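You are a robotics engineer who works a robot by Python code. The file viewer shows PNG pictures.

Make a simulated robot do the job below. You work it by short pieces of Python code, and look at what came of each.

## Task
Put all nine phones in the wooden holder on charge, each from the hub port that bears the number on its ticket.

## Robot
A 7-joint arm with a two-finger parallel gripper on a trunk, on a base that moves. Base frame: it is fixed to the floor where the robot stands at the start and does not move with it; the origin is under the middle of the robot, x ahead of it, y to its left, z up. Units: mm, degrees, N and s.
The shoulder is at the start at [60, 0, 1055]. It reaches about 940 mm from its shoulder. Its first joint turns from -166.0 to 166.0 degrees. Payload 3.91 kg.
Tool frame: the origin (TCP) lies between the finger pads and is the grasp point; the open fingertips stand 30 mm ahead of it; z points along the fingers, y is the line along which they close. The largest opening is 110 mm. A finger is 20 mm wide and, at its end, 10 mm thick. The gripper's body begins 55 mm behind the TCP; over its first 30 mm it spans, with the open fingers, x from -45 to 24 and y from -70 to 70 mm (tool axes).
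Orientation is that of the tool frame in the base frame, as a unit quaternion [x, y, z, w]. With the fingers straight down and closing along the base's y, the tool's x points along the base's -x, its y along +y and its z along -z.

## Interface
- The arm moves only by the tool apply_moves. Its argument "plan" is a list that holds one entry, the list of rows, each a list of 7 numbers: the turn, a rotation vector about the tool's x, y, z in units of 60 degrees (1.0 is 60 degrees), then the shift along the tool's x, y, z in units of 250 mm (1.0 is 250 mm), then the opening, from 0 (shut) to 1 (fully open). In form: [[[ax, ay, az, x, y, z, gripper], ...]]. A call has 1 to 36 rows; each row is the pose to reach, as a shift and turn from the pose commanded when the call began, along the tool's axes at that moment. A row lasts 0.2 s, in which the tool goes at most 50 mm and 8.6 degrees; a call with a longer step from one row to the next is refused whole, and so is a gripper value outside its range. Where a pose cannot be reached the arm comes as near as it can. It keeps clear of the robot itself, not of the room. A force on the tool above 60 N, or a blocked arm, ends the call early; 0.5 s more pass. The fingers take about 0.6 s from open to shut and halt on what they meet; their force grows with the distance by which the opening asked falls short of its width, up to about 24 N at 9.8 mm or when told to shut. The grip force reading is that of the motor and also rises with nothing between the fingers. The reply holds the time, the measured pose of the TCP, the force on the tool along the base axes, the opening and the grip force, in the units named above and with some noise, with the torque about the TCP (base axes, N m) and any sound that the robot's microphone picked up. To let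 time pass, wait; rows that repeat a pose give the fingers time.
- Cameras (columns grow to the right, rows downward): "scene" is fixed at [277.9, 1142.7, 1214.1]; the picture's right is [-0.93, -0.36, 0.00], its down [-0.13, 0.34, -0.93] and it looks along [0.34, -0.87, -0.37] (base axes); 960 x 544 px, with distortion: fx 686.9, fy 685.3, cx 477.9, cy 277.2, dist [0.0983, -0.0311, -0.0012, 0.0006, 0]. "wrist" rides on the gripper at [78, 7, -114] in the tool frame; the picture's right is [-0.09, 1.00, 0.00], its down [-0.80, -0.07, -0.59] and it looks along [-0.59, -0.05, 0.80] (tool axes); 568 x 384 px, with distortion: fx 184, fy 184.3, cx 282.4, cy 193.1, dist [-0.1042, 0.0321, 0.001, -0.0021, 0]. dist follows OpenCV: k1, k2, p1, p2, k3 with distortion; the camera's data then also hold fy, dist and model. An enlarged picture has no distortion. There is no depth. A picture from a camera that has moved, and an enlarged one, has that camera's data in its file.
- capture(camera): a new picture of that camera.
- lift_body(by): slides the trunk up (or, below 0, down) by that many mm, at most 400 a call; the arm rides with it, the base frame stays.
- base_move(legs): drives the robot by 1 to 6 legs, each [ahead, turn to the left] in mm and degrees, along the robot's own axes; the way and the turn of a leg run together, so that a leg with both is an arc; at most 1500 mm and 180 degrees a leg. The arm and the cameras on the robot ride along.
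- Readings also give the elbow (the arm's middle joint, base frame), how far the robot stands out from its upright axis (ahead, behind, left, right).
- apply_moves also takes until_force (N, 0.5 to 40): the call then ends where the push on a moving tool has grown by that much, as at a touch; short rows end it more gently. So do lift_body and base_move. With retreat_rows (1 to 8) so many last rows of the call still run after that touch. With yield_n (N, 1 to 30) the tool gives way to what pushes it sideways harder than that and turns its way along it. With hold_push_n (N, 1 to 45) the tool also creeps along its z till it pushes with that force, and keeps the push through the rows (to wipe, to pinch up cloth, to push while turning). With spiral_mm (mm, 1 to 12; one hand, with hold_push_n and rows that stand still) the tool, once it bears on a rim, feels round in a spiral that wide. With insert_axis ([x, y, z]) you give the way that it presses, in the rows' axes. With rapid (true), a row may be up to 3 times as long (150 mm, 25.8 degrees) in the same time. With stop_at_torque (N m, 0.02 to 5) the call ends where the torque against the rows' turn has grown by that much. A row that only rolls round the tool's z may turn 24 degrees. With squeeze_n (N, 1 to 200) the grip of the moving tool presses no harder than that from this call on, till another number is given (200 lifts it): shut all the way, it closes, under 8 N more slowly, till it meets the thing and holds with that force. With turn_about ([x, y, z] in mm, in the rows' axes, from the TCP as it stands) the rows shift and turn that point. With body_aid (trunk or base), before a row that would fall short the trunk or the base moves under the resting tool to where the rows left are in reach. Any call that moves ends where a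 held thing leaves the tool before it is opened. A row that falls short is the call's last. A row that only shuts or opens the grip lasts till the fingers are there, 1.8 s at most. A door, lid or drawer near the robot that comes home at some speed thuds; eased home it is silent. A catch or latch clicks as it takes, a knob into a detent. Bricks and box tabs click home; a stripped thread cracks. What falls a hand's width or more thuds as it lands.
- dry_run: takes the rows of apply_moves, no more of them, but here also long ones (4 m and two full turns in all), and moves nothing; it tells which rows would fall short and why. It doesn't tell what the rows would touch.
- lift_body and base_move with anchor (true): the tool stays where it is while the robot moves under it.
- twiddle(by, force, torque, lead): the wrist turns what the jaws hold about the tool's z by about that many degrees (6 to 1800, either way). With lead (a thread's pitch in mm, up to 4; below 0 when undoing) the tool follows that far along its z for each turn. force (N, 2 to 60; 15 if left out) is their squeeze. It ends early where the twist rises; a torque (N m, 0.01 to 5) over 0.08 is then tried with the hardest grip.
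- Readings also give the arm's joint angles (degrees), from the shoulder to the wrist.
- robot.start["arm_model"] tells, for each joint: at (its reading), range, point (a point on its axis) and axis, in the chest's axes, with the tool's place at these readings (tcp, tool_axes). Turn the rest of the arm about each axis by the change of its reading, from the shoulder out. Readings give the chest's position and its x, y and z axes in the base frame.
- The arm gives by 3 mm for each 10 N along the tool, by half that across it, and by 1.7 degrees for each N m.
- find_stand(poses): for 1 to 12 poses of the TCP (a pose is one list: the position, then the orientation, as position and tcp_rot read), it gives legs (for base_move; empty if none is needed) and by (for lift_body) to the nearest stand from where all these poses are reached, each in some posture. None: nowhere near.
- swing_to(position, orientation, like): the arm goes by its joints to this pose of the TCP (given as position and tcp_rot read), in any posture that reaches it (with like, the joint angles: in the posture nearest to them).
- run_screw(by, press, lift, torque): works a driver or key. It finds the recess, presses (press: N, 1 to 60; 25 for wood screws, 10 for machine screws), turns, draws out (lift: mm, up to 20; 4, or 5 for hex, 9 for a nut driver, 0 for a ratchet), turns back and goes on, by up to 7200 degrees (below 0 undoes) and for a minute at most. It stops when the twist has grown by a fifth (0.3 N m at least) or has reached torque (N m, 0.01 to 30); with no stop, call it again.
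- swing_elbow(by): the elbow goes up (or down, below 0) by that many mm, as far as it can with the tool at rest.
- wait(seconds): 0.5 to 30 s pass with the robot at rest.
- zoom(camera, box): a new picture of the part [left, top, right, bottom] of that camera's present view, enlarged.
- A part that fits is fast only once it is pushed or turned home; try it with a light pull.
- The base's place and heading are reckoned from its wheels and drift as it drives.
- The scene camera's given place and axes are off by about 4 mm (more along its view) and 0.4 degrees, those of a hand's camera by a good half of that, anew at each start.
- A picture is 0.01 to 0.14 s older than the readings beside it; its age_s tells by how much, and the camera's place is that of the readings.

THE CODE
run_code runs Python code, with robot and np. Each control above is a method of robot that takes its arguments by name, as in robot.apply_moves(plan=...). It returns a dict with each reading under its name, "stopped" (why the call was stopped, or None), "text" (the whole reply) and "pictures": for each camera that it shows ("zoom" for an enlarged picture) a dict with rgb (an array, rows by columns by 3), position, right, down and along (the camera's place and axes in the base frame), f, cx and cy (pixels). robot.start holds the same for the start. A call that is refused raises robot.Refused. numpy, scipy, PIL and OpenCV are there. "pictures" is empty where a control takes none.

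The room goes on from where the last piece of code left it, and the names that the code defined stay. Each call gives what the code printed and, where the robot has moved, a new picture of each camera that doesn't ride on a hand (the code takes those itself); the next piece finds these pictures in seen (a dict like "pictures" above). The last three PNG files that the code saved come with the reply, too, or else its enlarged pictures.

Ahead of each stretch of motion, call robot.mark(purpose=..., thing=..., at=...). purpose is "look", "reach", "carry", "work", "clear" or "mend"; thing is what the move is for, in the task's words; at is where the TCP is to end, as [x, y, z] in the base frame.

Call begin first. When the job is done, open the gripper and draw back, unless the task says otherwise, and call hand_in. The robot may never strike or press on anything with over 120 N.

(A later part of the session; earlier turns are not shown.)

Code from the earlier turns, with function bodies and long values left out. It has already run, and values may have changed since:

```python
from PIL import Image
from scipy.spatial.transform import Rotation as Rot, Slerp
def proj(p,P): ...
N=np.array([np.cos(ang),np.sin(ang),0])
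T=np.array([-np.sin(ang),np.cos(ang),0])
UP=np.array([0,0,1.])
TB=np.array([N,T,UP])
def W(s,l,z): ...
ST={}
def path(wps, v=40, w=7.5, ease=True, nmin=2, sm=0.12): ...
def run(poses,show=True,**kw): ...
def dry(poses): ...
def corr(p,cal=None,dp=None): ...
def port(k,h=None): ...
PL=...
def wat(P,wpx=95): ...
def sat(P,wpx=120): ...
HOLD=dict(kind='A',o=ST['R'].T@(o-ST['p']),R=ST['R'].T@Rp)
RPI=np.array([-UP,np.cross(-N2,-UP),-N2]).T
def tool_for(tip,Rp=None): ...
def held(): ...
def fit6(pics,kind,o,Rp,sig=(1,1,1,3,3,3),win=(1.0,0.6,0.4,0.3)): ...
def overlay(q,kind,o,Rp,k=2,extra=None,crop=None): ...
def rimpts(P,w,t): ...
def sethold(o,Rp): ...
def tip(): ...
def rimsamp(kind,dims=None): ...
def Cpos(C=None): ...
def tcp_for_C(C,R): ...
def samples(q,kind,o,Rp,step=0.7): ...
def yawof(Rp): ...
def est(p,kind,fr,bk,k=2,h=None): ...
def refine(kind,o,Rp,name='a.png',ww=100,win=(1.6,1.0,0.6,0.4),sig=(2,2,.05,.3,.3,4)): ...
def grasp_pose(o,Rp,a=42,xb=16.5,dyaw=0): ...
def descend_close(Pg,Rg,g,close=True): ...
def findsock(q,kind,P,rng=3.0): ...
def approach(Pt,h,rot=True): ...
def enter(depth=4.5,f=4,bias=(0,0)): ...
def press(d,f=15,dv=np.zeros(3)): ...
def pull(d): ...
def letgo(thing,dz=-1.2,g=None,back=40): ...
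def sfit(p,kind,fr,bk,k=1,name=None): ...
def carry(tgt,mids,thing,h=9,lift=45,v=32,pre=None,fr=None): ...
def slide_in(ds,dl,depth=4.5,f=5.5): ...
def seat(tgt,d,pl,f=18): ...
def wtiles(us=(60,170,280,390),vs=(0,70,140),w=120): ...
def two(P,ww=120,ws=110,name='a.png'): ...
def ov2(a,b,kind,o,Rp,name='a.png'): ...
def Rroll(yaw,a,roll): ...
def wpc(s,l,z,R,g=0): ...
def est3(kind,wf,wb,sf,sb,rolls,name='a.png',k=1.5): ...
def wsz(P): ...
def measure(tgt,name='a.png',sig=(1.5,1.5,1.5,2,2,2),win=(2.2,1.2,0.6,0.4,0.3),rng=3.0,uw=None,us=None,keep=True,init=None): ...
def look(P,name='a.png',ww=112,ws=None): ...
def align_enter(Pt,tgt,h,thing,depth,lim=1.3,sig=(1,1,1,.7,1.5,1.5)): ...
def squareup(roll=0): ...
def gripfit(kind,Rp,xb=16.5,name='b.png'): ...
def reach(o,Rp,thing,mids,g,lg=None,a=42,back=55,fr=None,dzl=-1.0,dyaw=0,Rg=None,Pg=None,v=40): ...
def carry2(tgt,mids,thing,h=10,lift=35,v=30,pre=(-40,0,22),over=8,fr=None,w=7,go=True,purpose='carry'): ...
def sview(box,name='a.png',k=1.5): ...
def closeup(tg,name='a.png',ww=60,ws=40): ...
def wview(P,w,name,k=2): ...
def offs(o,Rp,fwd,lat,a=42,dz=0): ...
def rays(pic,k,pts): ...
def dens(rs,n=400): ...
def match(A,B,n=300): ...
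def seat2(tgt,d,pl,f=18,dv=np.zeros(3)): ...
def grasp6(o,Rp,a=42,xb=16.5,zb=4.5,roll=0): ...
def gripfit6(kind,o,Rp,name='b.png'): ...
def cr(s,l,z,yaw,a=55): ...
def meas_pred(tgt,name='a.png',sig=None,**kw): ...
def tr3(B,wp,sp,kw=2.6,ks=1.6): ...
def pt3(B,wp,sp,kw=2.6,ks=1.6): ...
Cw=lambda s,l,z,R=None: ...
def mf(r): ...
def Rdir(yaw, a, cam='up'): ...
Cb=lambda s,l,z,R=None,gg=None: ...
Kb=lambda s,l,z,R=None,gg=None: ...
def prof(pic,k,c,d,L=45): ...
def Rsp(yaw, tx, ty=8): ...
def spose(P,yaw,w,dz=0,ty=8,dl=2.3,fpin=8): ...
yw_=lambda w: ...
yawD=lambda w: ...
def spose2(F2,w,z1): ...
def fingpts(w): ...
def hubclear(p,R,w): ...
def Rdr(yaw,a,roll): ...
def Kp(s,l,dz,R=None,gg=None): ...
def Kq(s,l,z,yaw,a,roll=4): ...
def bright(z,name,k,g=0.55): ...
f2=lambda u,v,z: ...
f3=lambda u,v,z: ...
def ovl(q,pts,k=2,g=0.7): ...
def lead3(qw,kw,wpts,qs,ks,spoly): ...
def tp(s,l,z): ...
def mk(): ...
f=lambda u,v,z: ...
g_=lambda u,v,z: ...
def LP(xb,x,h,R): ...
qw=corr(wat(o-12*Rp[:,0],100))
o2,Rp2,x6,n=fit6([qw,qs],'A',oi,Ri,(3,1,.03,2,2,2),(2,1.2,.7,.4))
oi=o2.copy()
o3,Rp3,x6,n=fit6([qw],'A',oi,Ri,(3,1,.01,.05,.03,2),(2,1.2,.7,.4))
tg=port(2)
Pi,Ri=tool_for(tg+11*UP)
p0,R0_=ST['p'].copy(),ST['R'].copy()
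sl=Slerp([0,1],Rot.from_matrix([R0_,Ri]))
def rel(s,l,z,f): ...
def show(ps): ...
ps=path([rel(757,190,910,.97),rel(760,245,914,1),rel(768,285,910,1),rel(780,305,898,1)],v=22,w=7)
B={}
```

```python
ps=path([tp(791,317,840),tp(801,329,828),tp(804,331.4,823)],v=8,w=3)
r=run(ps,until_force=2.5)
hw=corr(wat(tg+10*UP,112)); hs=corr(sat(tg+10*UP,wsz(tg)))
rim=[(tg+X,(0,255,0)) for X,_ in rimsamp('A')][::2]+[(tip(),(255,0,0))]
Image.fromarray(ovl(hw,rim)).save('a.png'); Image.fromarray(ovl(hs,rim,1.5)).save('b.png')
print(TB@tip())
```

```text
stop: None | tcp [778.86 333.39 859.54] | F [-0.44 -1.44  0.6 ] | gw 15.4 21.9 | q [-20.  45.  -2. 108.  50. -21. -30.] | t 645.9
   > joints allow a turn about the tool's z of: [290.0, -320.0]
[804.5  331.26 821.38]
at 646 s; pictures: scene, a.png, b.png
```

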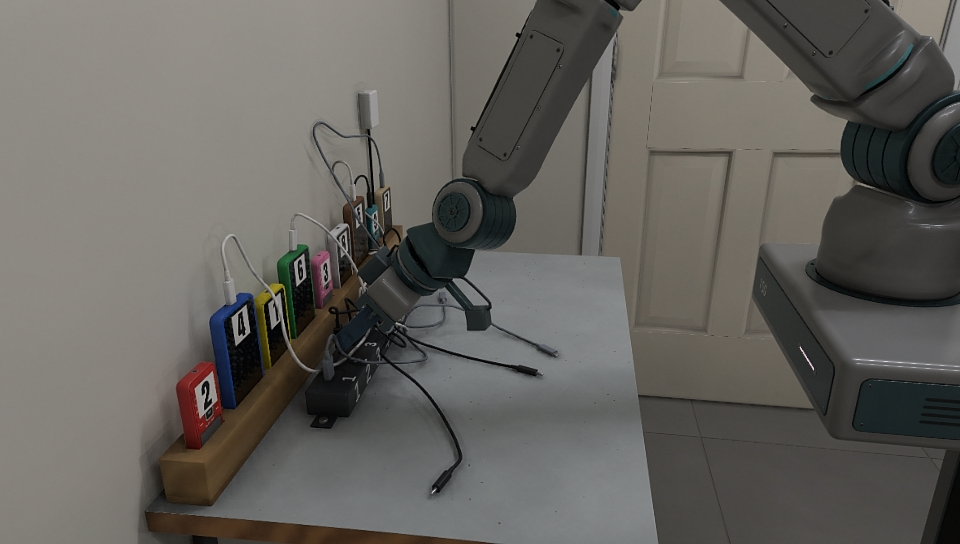

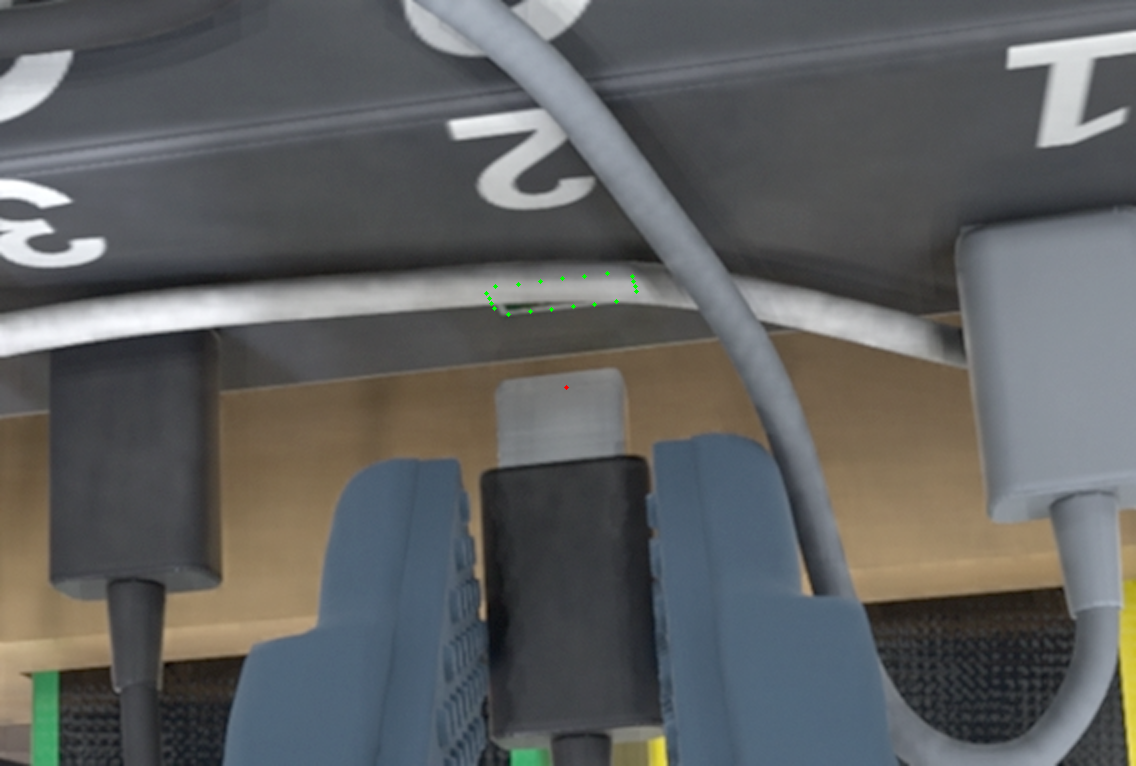

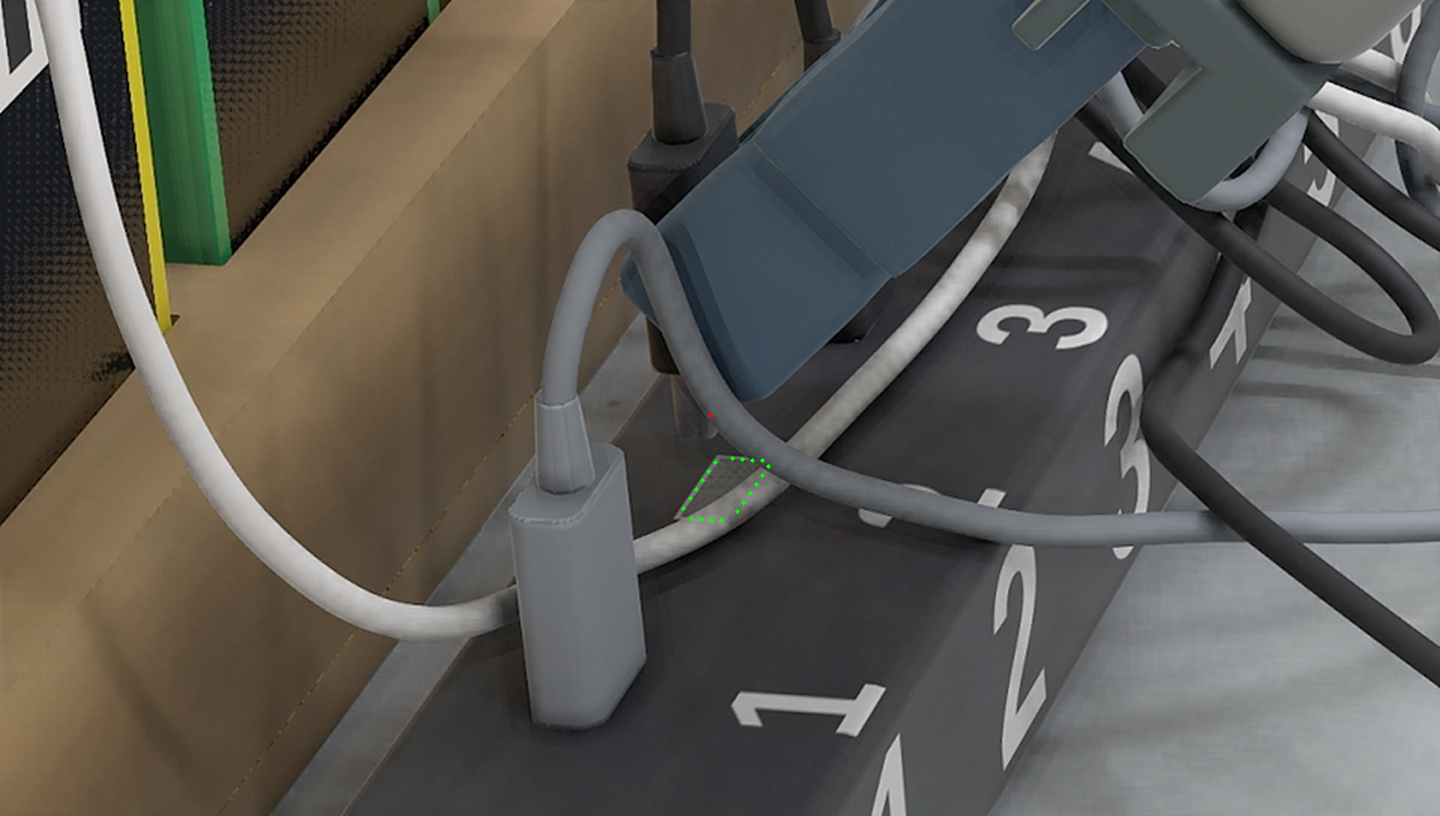

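```python
def meas_fix(tg,name='a.png',sig=(1.5,1.5,1.5,.08,1.5,1),**kw):
    mid=(held()[0]+30*UP+tg)/2
    return measure(tg,name,sig=sig,uw=proj(corr(wat(mid,118)),tg),us=proj(corr(sat(mid,wsz(tg))),tg),**kw)
print(np.degrees(Rot.from_matrix(held()[1]@RPI.T).as_rotvec())@TB.T)
Pt=meas_fix(tg,sig=(1.5,1.5,1.5,2,1.5,1),keep=False)
closeup(tg+10*UP,'b.png',ww=75,ws=50)
print(lead3(hw,2,[(200,305),(350,295),(500,283),(630,284),(800,308)],hs,1.5,[(640,555),(700,530),(760,485),(820,430),(900,350),(980,250)]))
print(lead3(hw,2,[(560,80),(640,190),(710,280),(765,390),(800,490)],hs,1.5,[(650,250),(680,330),(720,400),(780,458),(850,495),(950,520),(1100,530)]))
```

```text
[ 0.25 -0.24 -0.19]
fit [ 0.15  0.33  0.13 -3.03 -1.92  0.48] [105, 94] | sock [803.52 331.4  812.46] shift [0. 0. 0.] cam [0. 0. 0.] scores 18 14
tip-socket [ 0.56 -0.54  8.78] ang [-0.22  1.67  2.84]
px/mm dN [3.4 7.5] dT [20.  -2.2] dU [ 0.9 19.3]
px/mm dN [-31.4  -2. ] dT [-10.5  15.3] dU [ -2.6 -28.9]
[([792.7, 299.8, 814.6], np.float64(0.1)), ([795.1, 313.2, 814.2], np.float64(0.2)), ([798.5, 326.5, 813.2], np.float64(0.2)), ([801.3, 338.1, 813.4], np.float64(0.1)), ([805.2, 353.4, 815.9], np.float64(3.1))]
[([765.5, 337.9, 814.1], np.float64(0.2)), ([777.4, 342.0, 817.0], np.float64(0.1)), ([784.7, 346.6, 821.8], np.float64(0.0)), ([791.5, 350.2, 828.9], np.float64(0.1)), ([795.8, 352.5, 836.5], np.float64(0.2))]
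at 646 s; pictures: a.png, b.png
```

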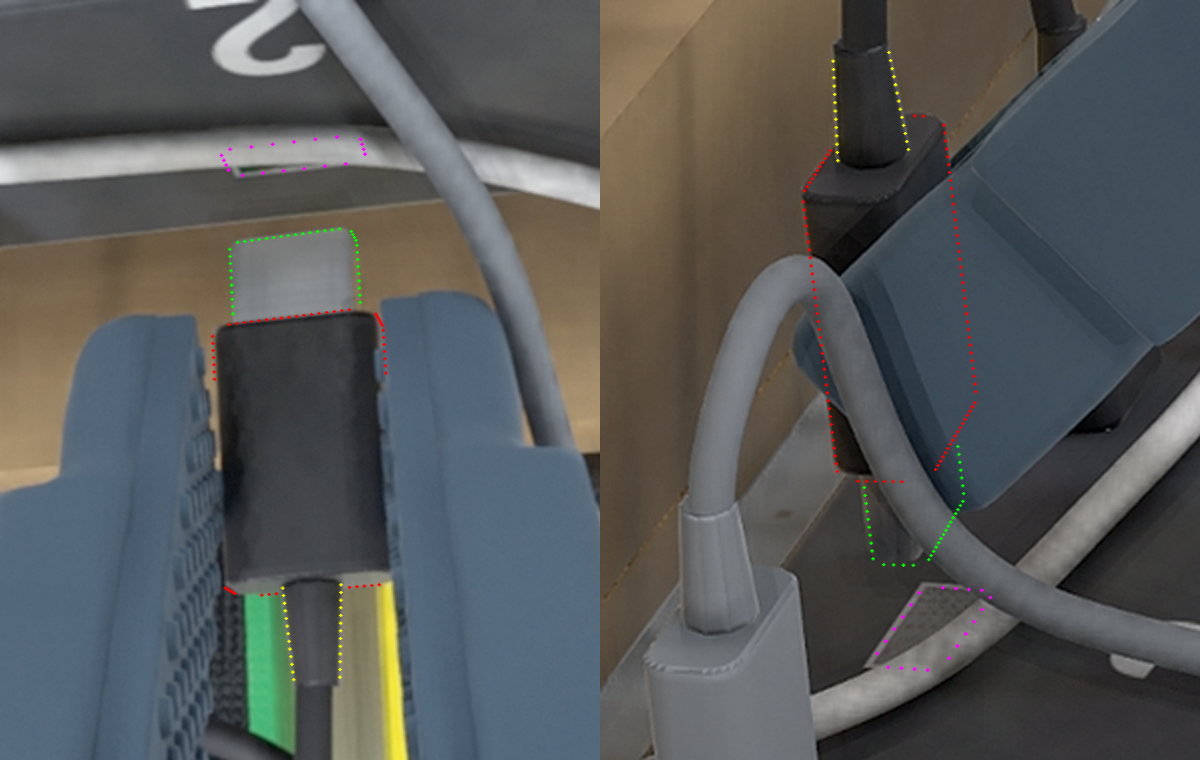

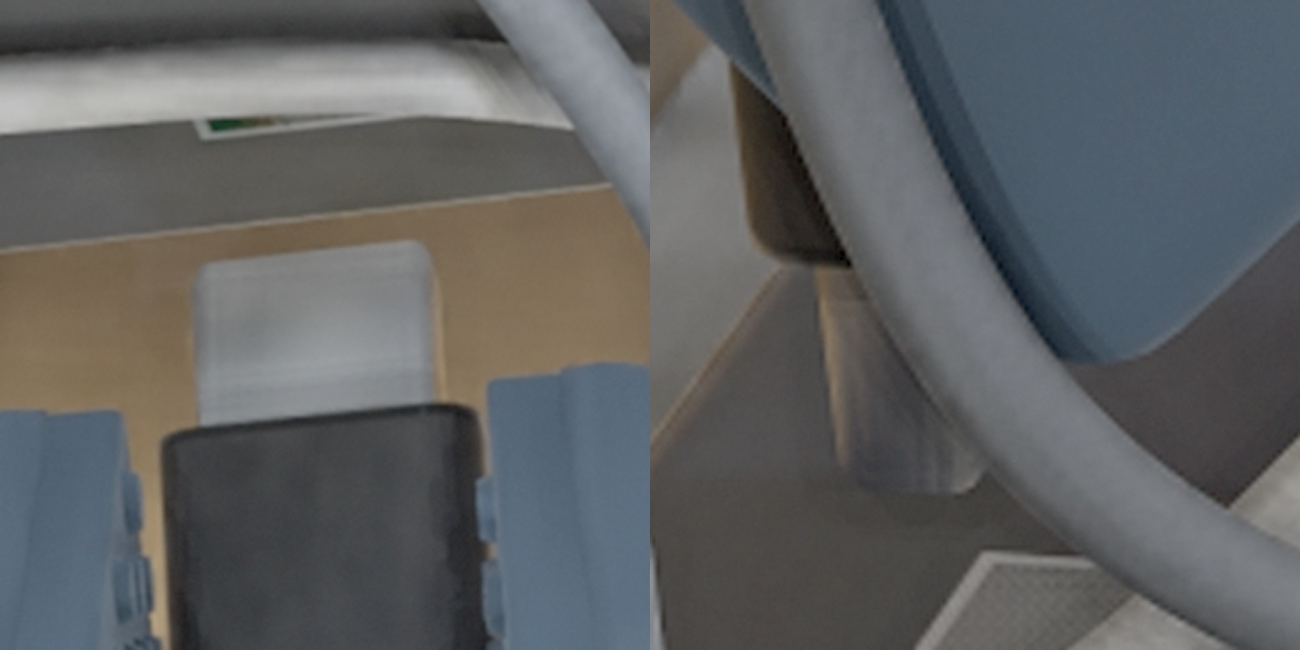

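```python
Pt=meas_fix(tg,sig=(1.5,1.5,1.5,2,1.5,1))
robot.mark(purpose='work',thing='white lead lying over port 2, swept aside with the plug',at=tp(803.5,331.4,816)[0].tolist())
ps=[tp(806.5,331.5,820),tp(808.5,332.5,817),tp(809,335,815),tp(808.5,338,814.3),tp(805.5,339,814.1),tp(802,338.5,814),tp(798.5,337,814),tp(796.3,334.5,814),tp(796.8,332.3,814.2),tp(800,331.6,814.8),tp(802.8,331.5,815.5),tp(803.6,331.5,815.7)]
r=run(ps,until_force=3.5); print(TB@tip())
look(tg+12*UP,'a.png'); closeup(tg,'b.png')
```

```text
fit [ 0.15  0.33  0.13 -3.09 -1.92  0.48] [105, 92] | sock [803.52 331.4  812.46] shift [0. 0. 0.] cam [0. 0. 0.] scores 17 14
tip-socket [ 0.56 -0.54  8.78] ang [-0.22  1.68  2.91]
stop: None | tcp [776.96 334.96 852.55] | F [-0.16 -0.68 -0.1 ] | gw 15.4 21.6 | q [-21.  46.  -2. 108.  51. -24. -27.] | t 648.7
   > joints allow a turn about the tool's z of: [280.0, -320.0]
[802.87 331.4  814.78]
px/mm dN [5.4 9.1] dT [24.5 -3.2] dU [ 1.2 23.9]
px/mm dN [-31.3  -2. ] dT [-10.4  15.5] dU [ -2.6 -28.7]
at 649 s; pictures: scene, a.png, b.png
```

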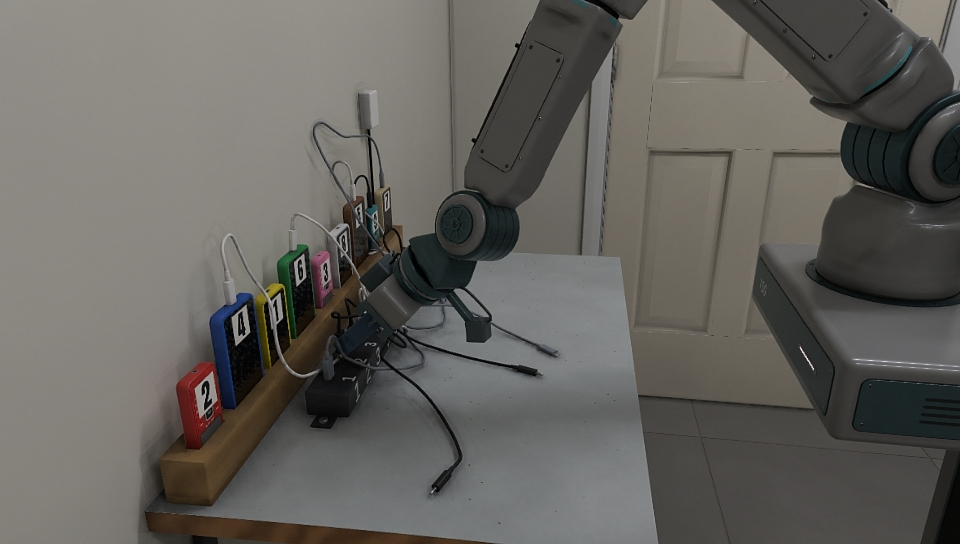

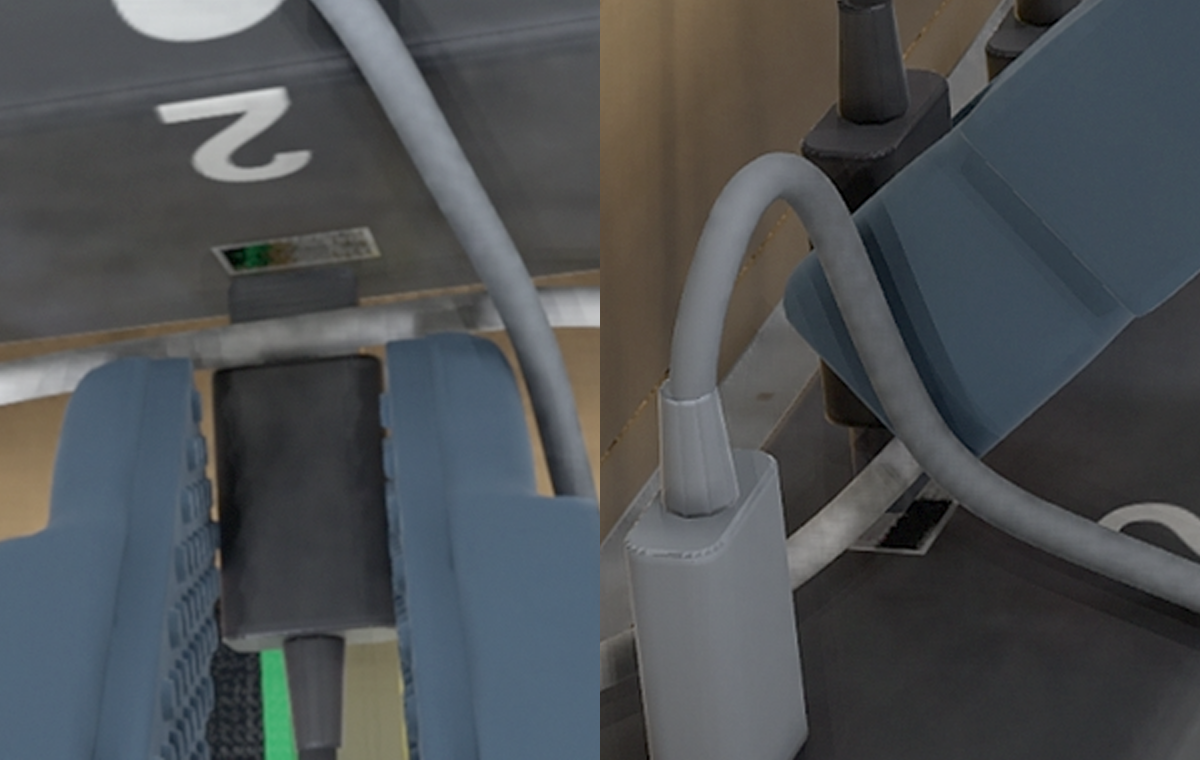

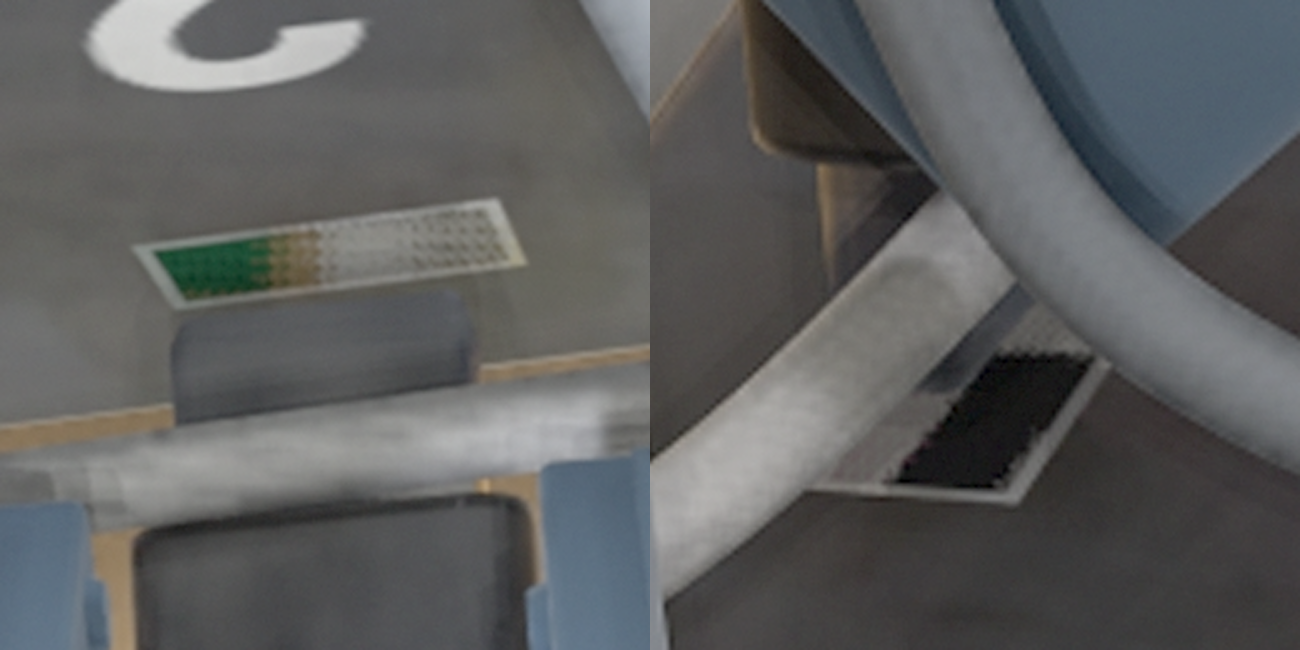

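```python
robot.mark(purpose='mend',thing='white lead lying over port 2, swept aside with the plug',at=tp(803.5,331.4,814)[0].tolist())
ps=[tp(806,331.5,815.5),tp(809,331.5,815.2),tp(811,331.5,814.6),tp(811.5,331.5,813.9)]
r=run(ps,until_force=3.5); print(TB@tip())
look(tg+12*UP,'a.png'); closeup(tg+6*UP+4*N,'b.png',ww=75,ws=50)
```

```text
stop: None | tcp [785.27 335.57 852.52] | F [-0.53 -0.08  0.2 ] | gw 15.4 21.1 | q [-21.  47.  -3. 106.  52. -24. -28.] | t 649.9
   > joints allow a turn about the tool's z of: [280.0, -320.0]
[811.55 331.83 815.04]
px/mm dN [4.7 6.8] dT [20.1 -2.6] dU [ 1.1 19.9]
px/mm dN [-31.3  -2. ] dT [-10.6  15.4] dU [ -2.6 -28.8]
at 650 s; pictures: scene, a.png, b.png
```

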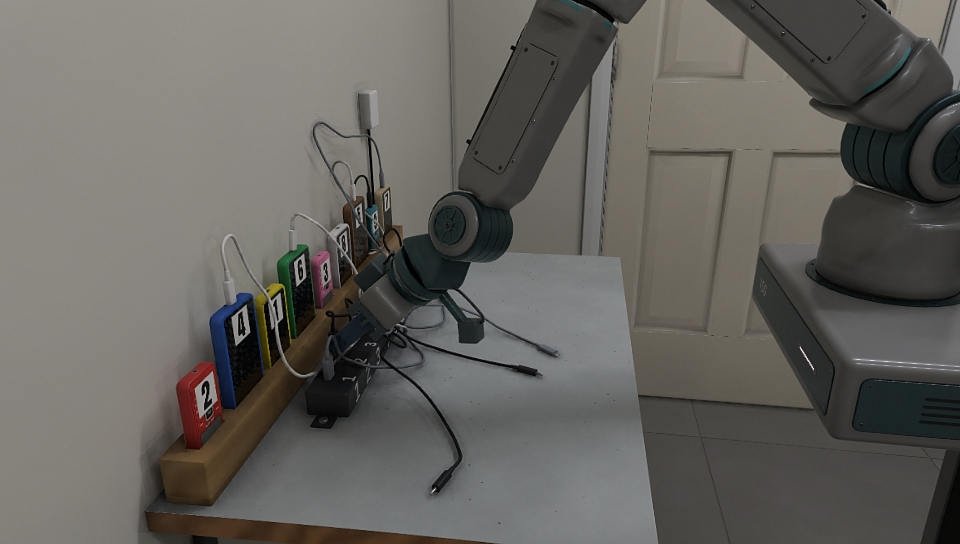

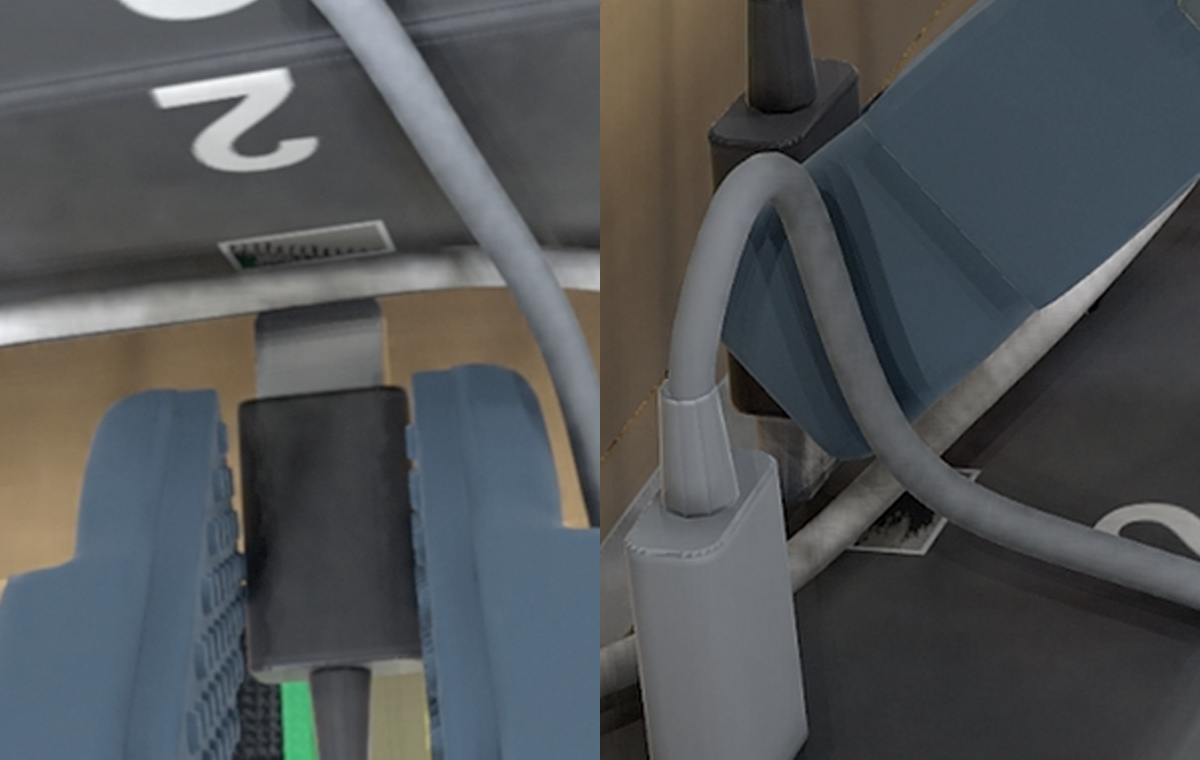

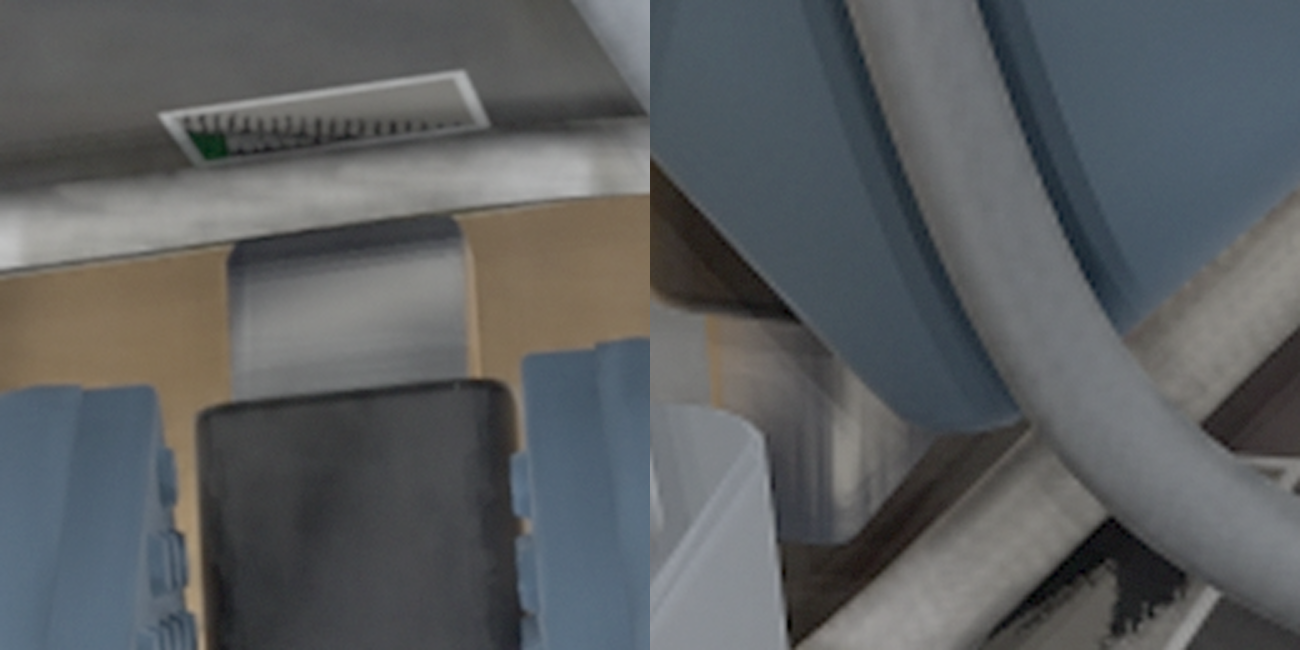

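```python
ps=[tp(s,l,z) for s,l,z in [(808,331.7,813.6),(803,332,813.5),(798,332.5,813.5),(793,333,813.5),(788,333,813.5),(784,333,813.5),(782,333,813.5),(783.5,332.7,813.7),(788,332.2,814),(793,331.8,814.3),(798,331.5,814.6),(802,331.5,814.9),(803.6,331.5,815)]]
r=run(ps,until_force=4); print(TB@tip())
look(tg+12*UP,'a.png'); sview([260,270,440,400],'b.png',1.3)
```

```text
stop: None | tcp [776.54 333.3  853.21] | F [-0.87 -0.21 -0.3 ] | gw 15.4 21.9 | q [-20.  47.  -2. 108.  51. -25. -28.] | t 652.8
   > joints allow a turn about the tool's z of: [280.0, -320.0]
[802.83 329.46 815.73]
at 653 s; pictures: scene, a.png, b.png
```

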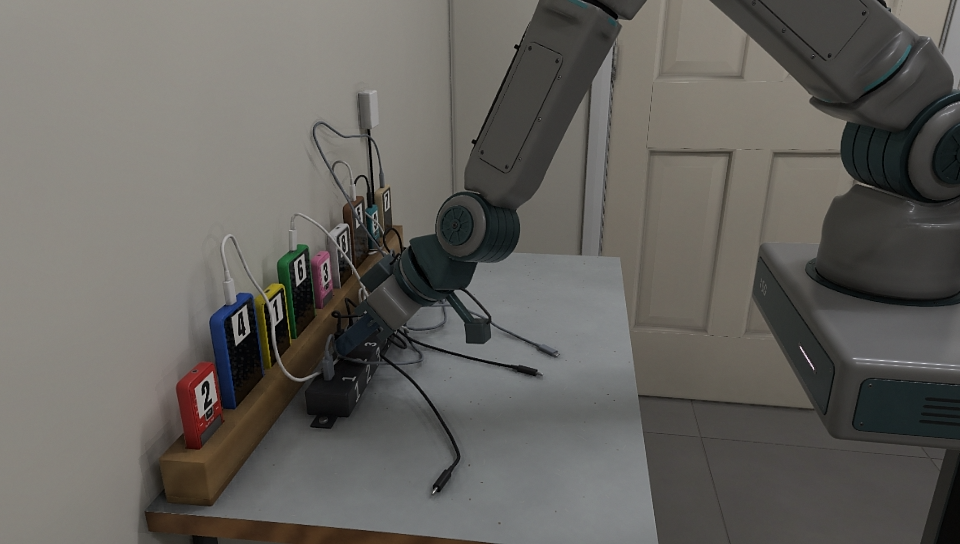

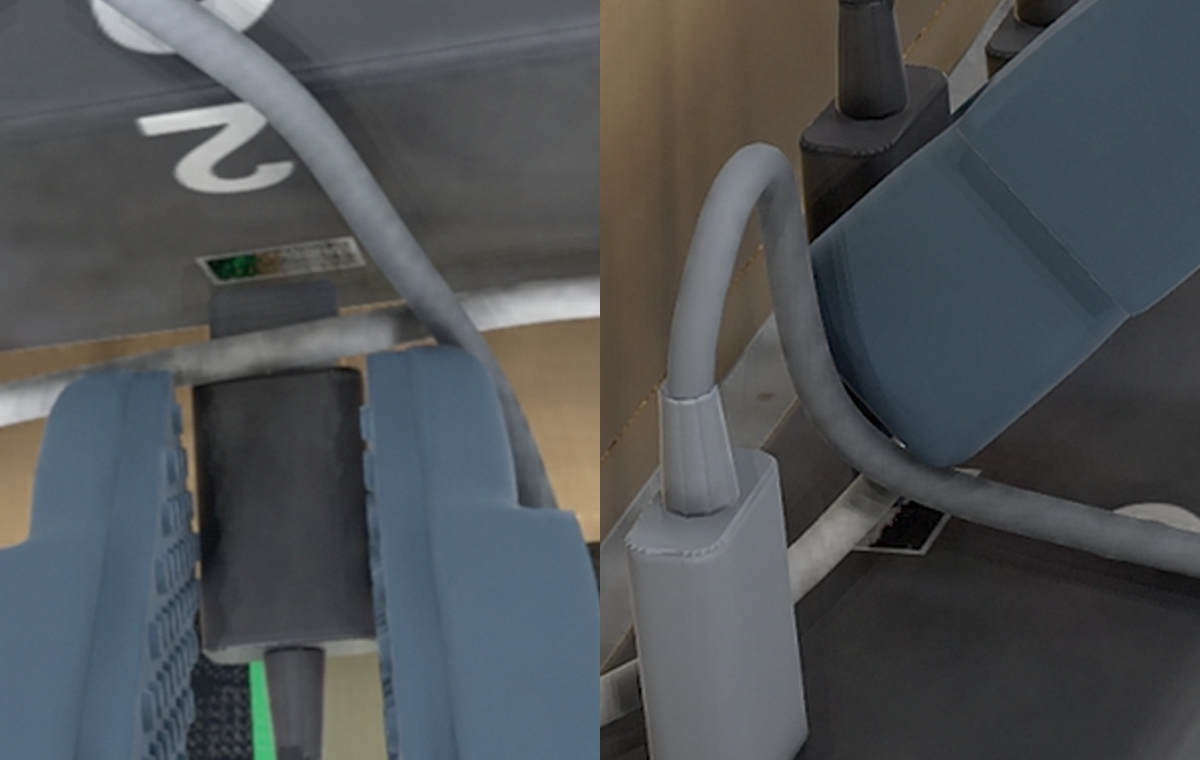

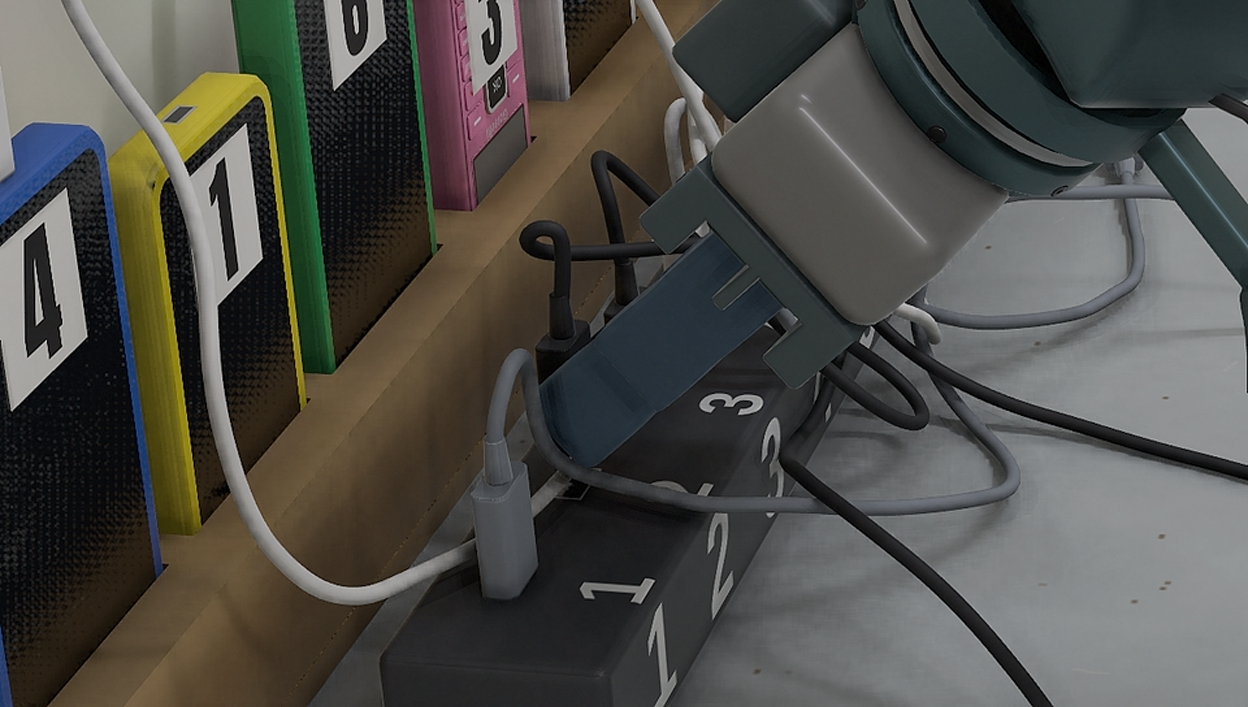

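```python
Pt=meas_pred(tg,'a.png',sig=(1,1,1,.08,.4,.6))
closeup(tg+2*UP,'b.png',ww=65,ws=45)
```

```text
fit [ 0.47  0.51 -1.98 -0.01  0.23  0.2 ] [99, 95] | sock [804.01 330.12 811.73] shift [ 0.49 -1.28 -0.73] cam [-0.13  0.18 -0.4 ] scores 20 15
tip-socket [ 0.7  -1.03  3.13] ang [-0.31 -0.41 -0.16]
px/mm dN [4.9 8. ] dT [22.6 -3. ] dU [ 1.2 22.2]
px/mm dN [-31.3  -2. ] dT [-10.4  15.5] dU [ -2.6 -28.7]
at 653 s; pictures: a.png, b.png
```

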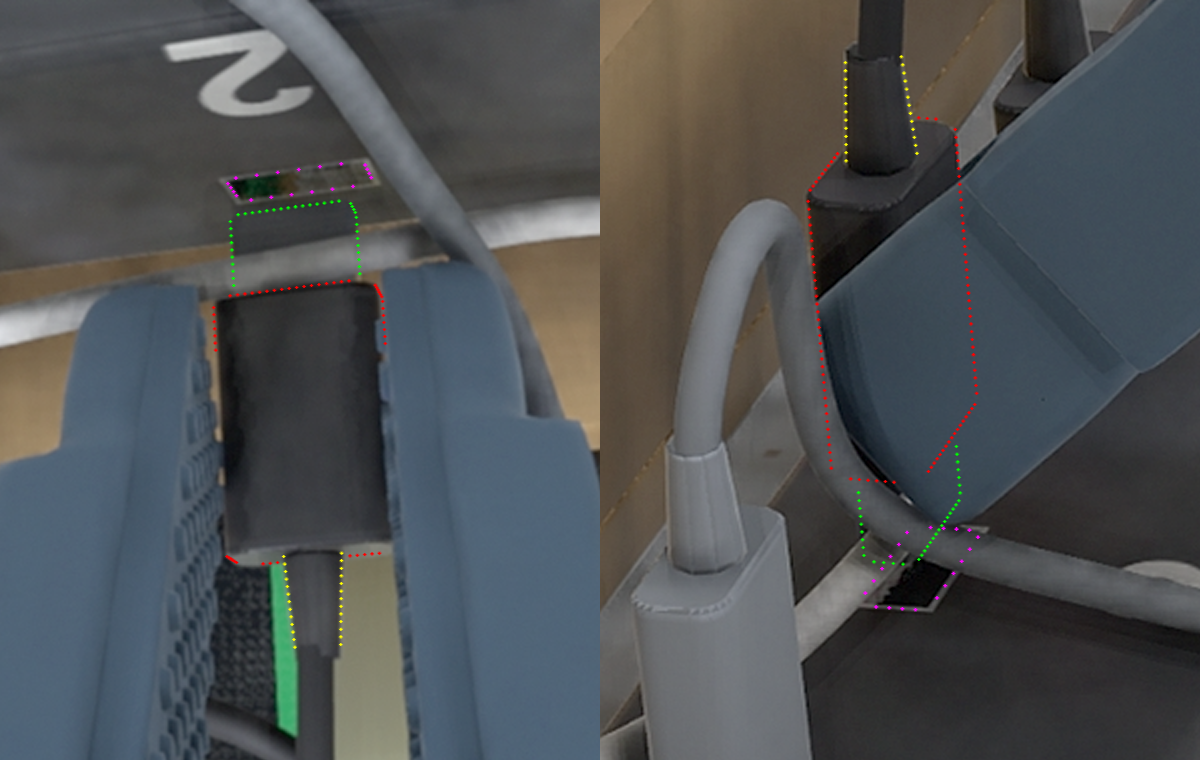

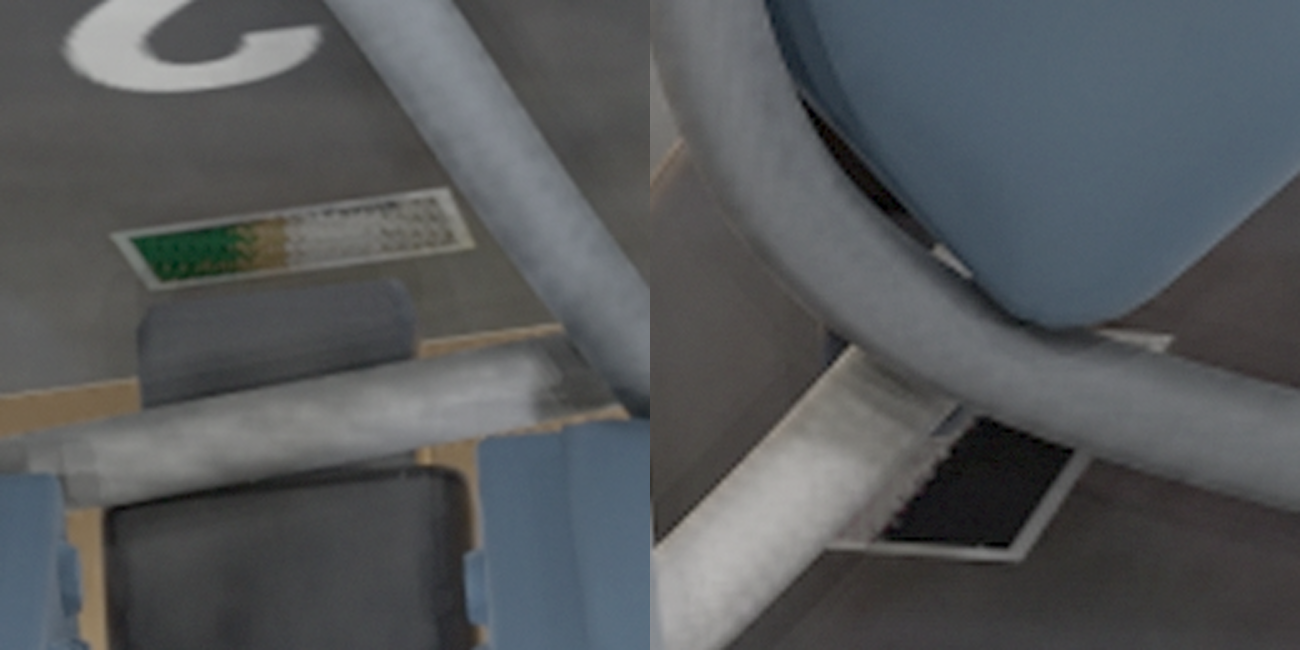

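```python
robot.mark(purpose='work',thing='USB plug of the long black cable, into port 2',at=(ST['p']-11.8*UP).tolist())
r=enter(5.5,f=4,bias=(-0.1,0.25))
closeup(tg+2*UP,'b.png',ww=75,ws=55)
```

```text
stop: stopped in row 7: the force on the tool changed by as much as was asked; the commanded pose now lies on the row's line, as far along as the tool got | tcp [776.46 336.2  849.  ] | F [ 0.05 -1.55  0.8 ] | gw 15.4 22.0 | q [-20.  47.  -1. 108.  51. -26. -27.] | t 654.8
   > joints allow a turn about the tool's z of: [280.0, -320.0]
   > stopped in row 7: the force on the tool changed by as much as was asked; the commanded pose now lies on the row's line, as far along as the tool got
moved [-0.08  2.9  -4.2 ] h was 3.1308105278246785
px/mm dN [4.6 6.5] dT [19.6 -2.6] dU [ 1.1 19.4]
px/mm dN [-31.3  -2. ] dT [-10.4  15.5] dU [ -2.6 -28.7]
at 655 s; pictures: scene, b.png
```

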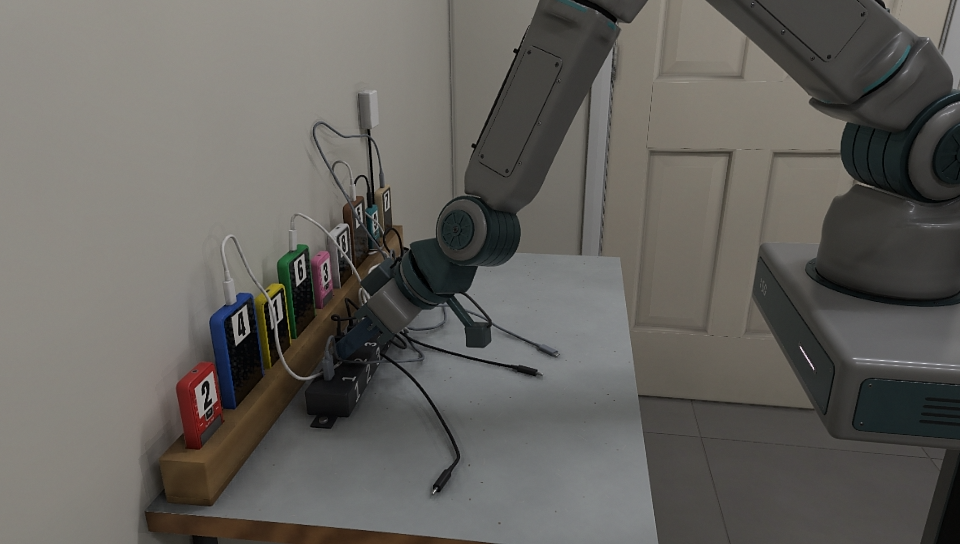

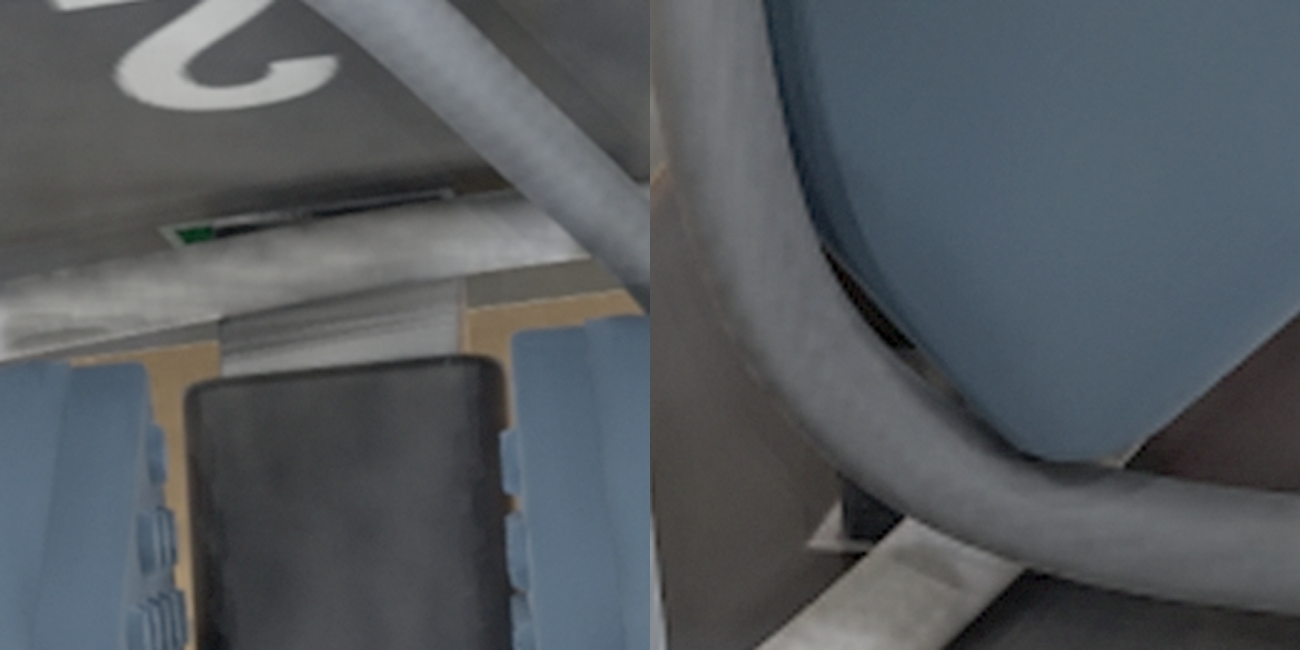

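```python
r=slide_in(0.1,-1.2,depth=5.5,f=5.5)
closeup(tg+2*UP,'b.png',ww=75,ws=55)
```

```text
stop: stopped in row 10: the force on the tool changed by as much as was asked; the commanded pose now lies on the row's line, as far along as the tool got | tcp [776.16 336.02 848.35] | F [-1.45 -0.07  0.3 ] | gw 15.4 21.7 | q [-20.  47.  -1. 108.  50. -26. -27.] | t 657.3
   > joints allow a turn about the tool's z of: [280.0, -320.0]
   > stopped in row 10: the force on the tool changed by as much as was asked; the commanded pose now lies on the row's line, as far along as the tool got
moved [-0.31 -0.18 -0.65]
px/mm dN [4.5 6.4] dT [19.6 -2.5] dU [ 1.1 19.4]
px/mm dN [-31.3  -2. ] dT [-10.4  15.5] dU [ -2.6 -28.7]
at 657 s; pictures: scene, b.png
```

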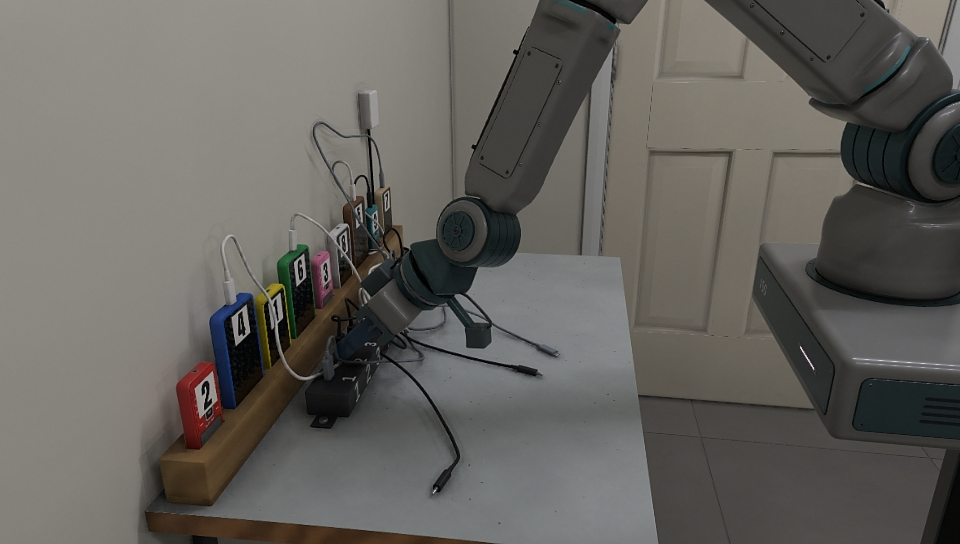

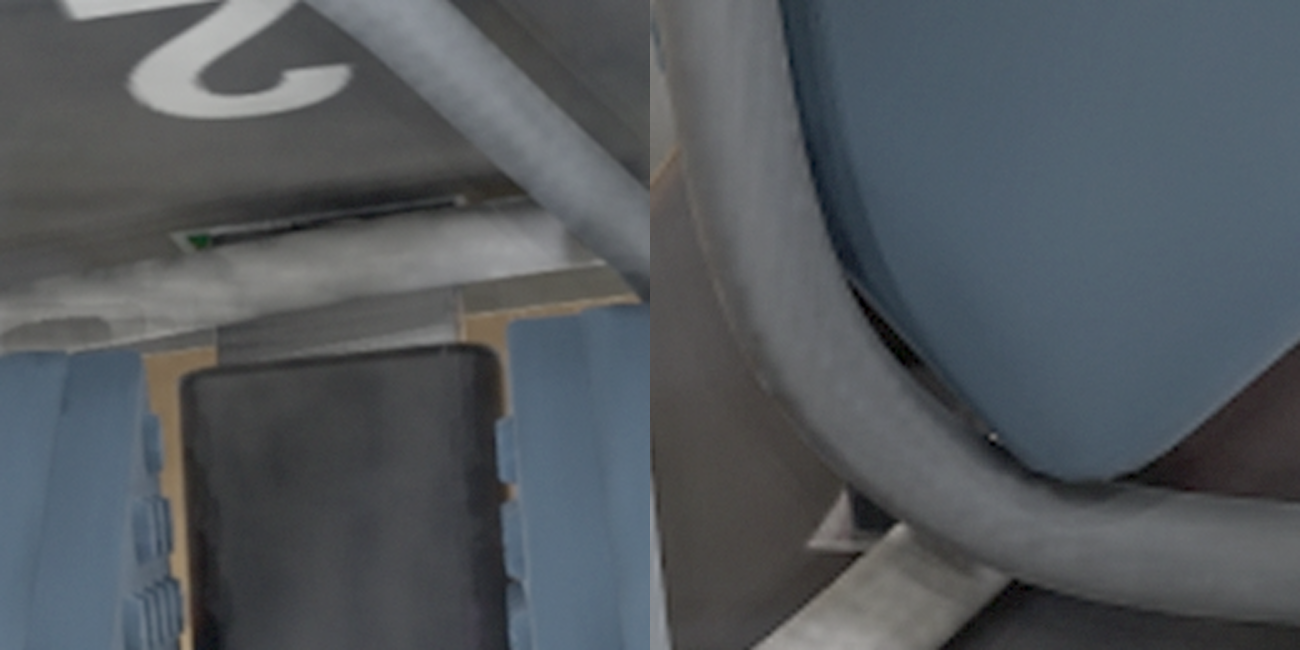

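```python
p0,R0_=ST['p'].copy(),ST['R'].copy()
r=run([(p0-0.6*T+0.3*N-z*UP,R0_,0) for z in (0.3,1,2,3,4,5,5.8)],until_force=12); print('moved',TB@(ST['p']-p0))
closeup(tg+2*UP,'b.png',ww=75,ws=55)
```

```text
stop: None | tcp [777.62 335.52 847.42] | F [-3.   0.8  9.7] | gw 14.9 21.6 | q [-20.  48.  -1. 108.  49. -26. -26.] | t 659.0
   > joints allow a turn about the tool's z of: [280.0, -320.0]
moved [ 1.46 -0.5  -0.93]
px/mm dN [4.5 6.3] dT [19.8 -2.5] dU [ 1.1 19.6]
px/mm dN [-31.3  -2. ] dT [-10.4  15.5] dU [ -2.6 -28.7]
at 659 s; pictures: scene, b.png
```

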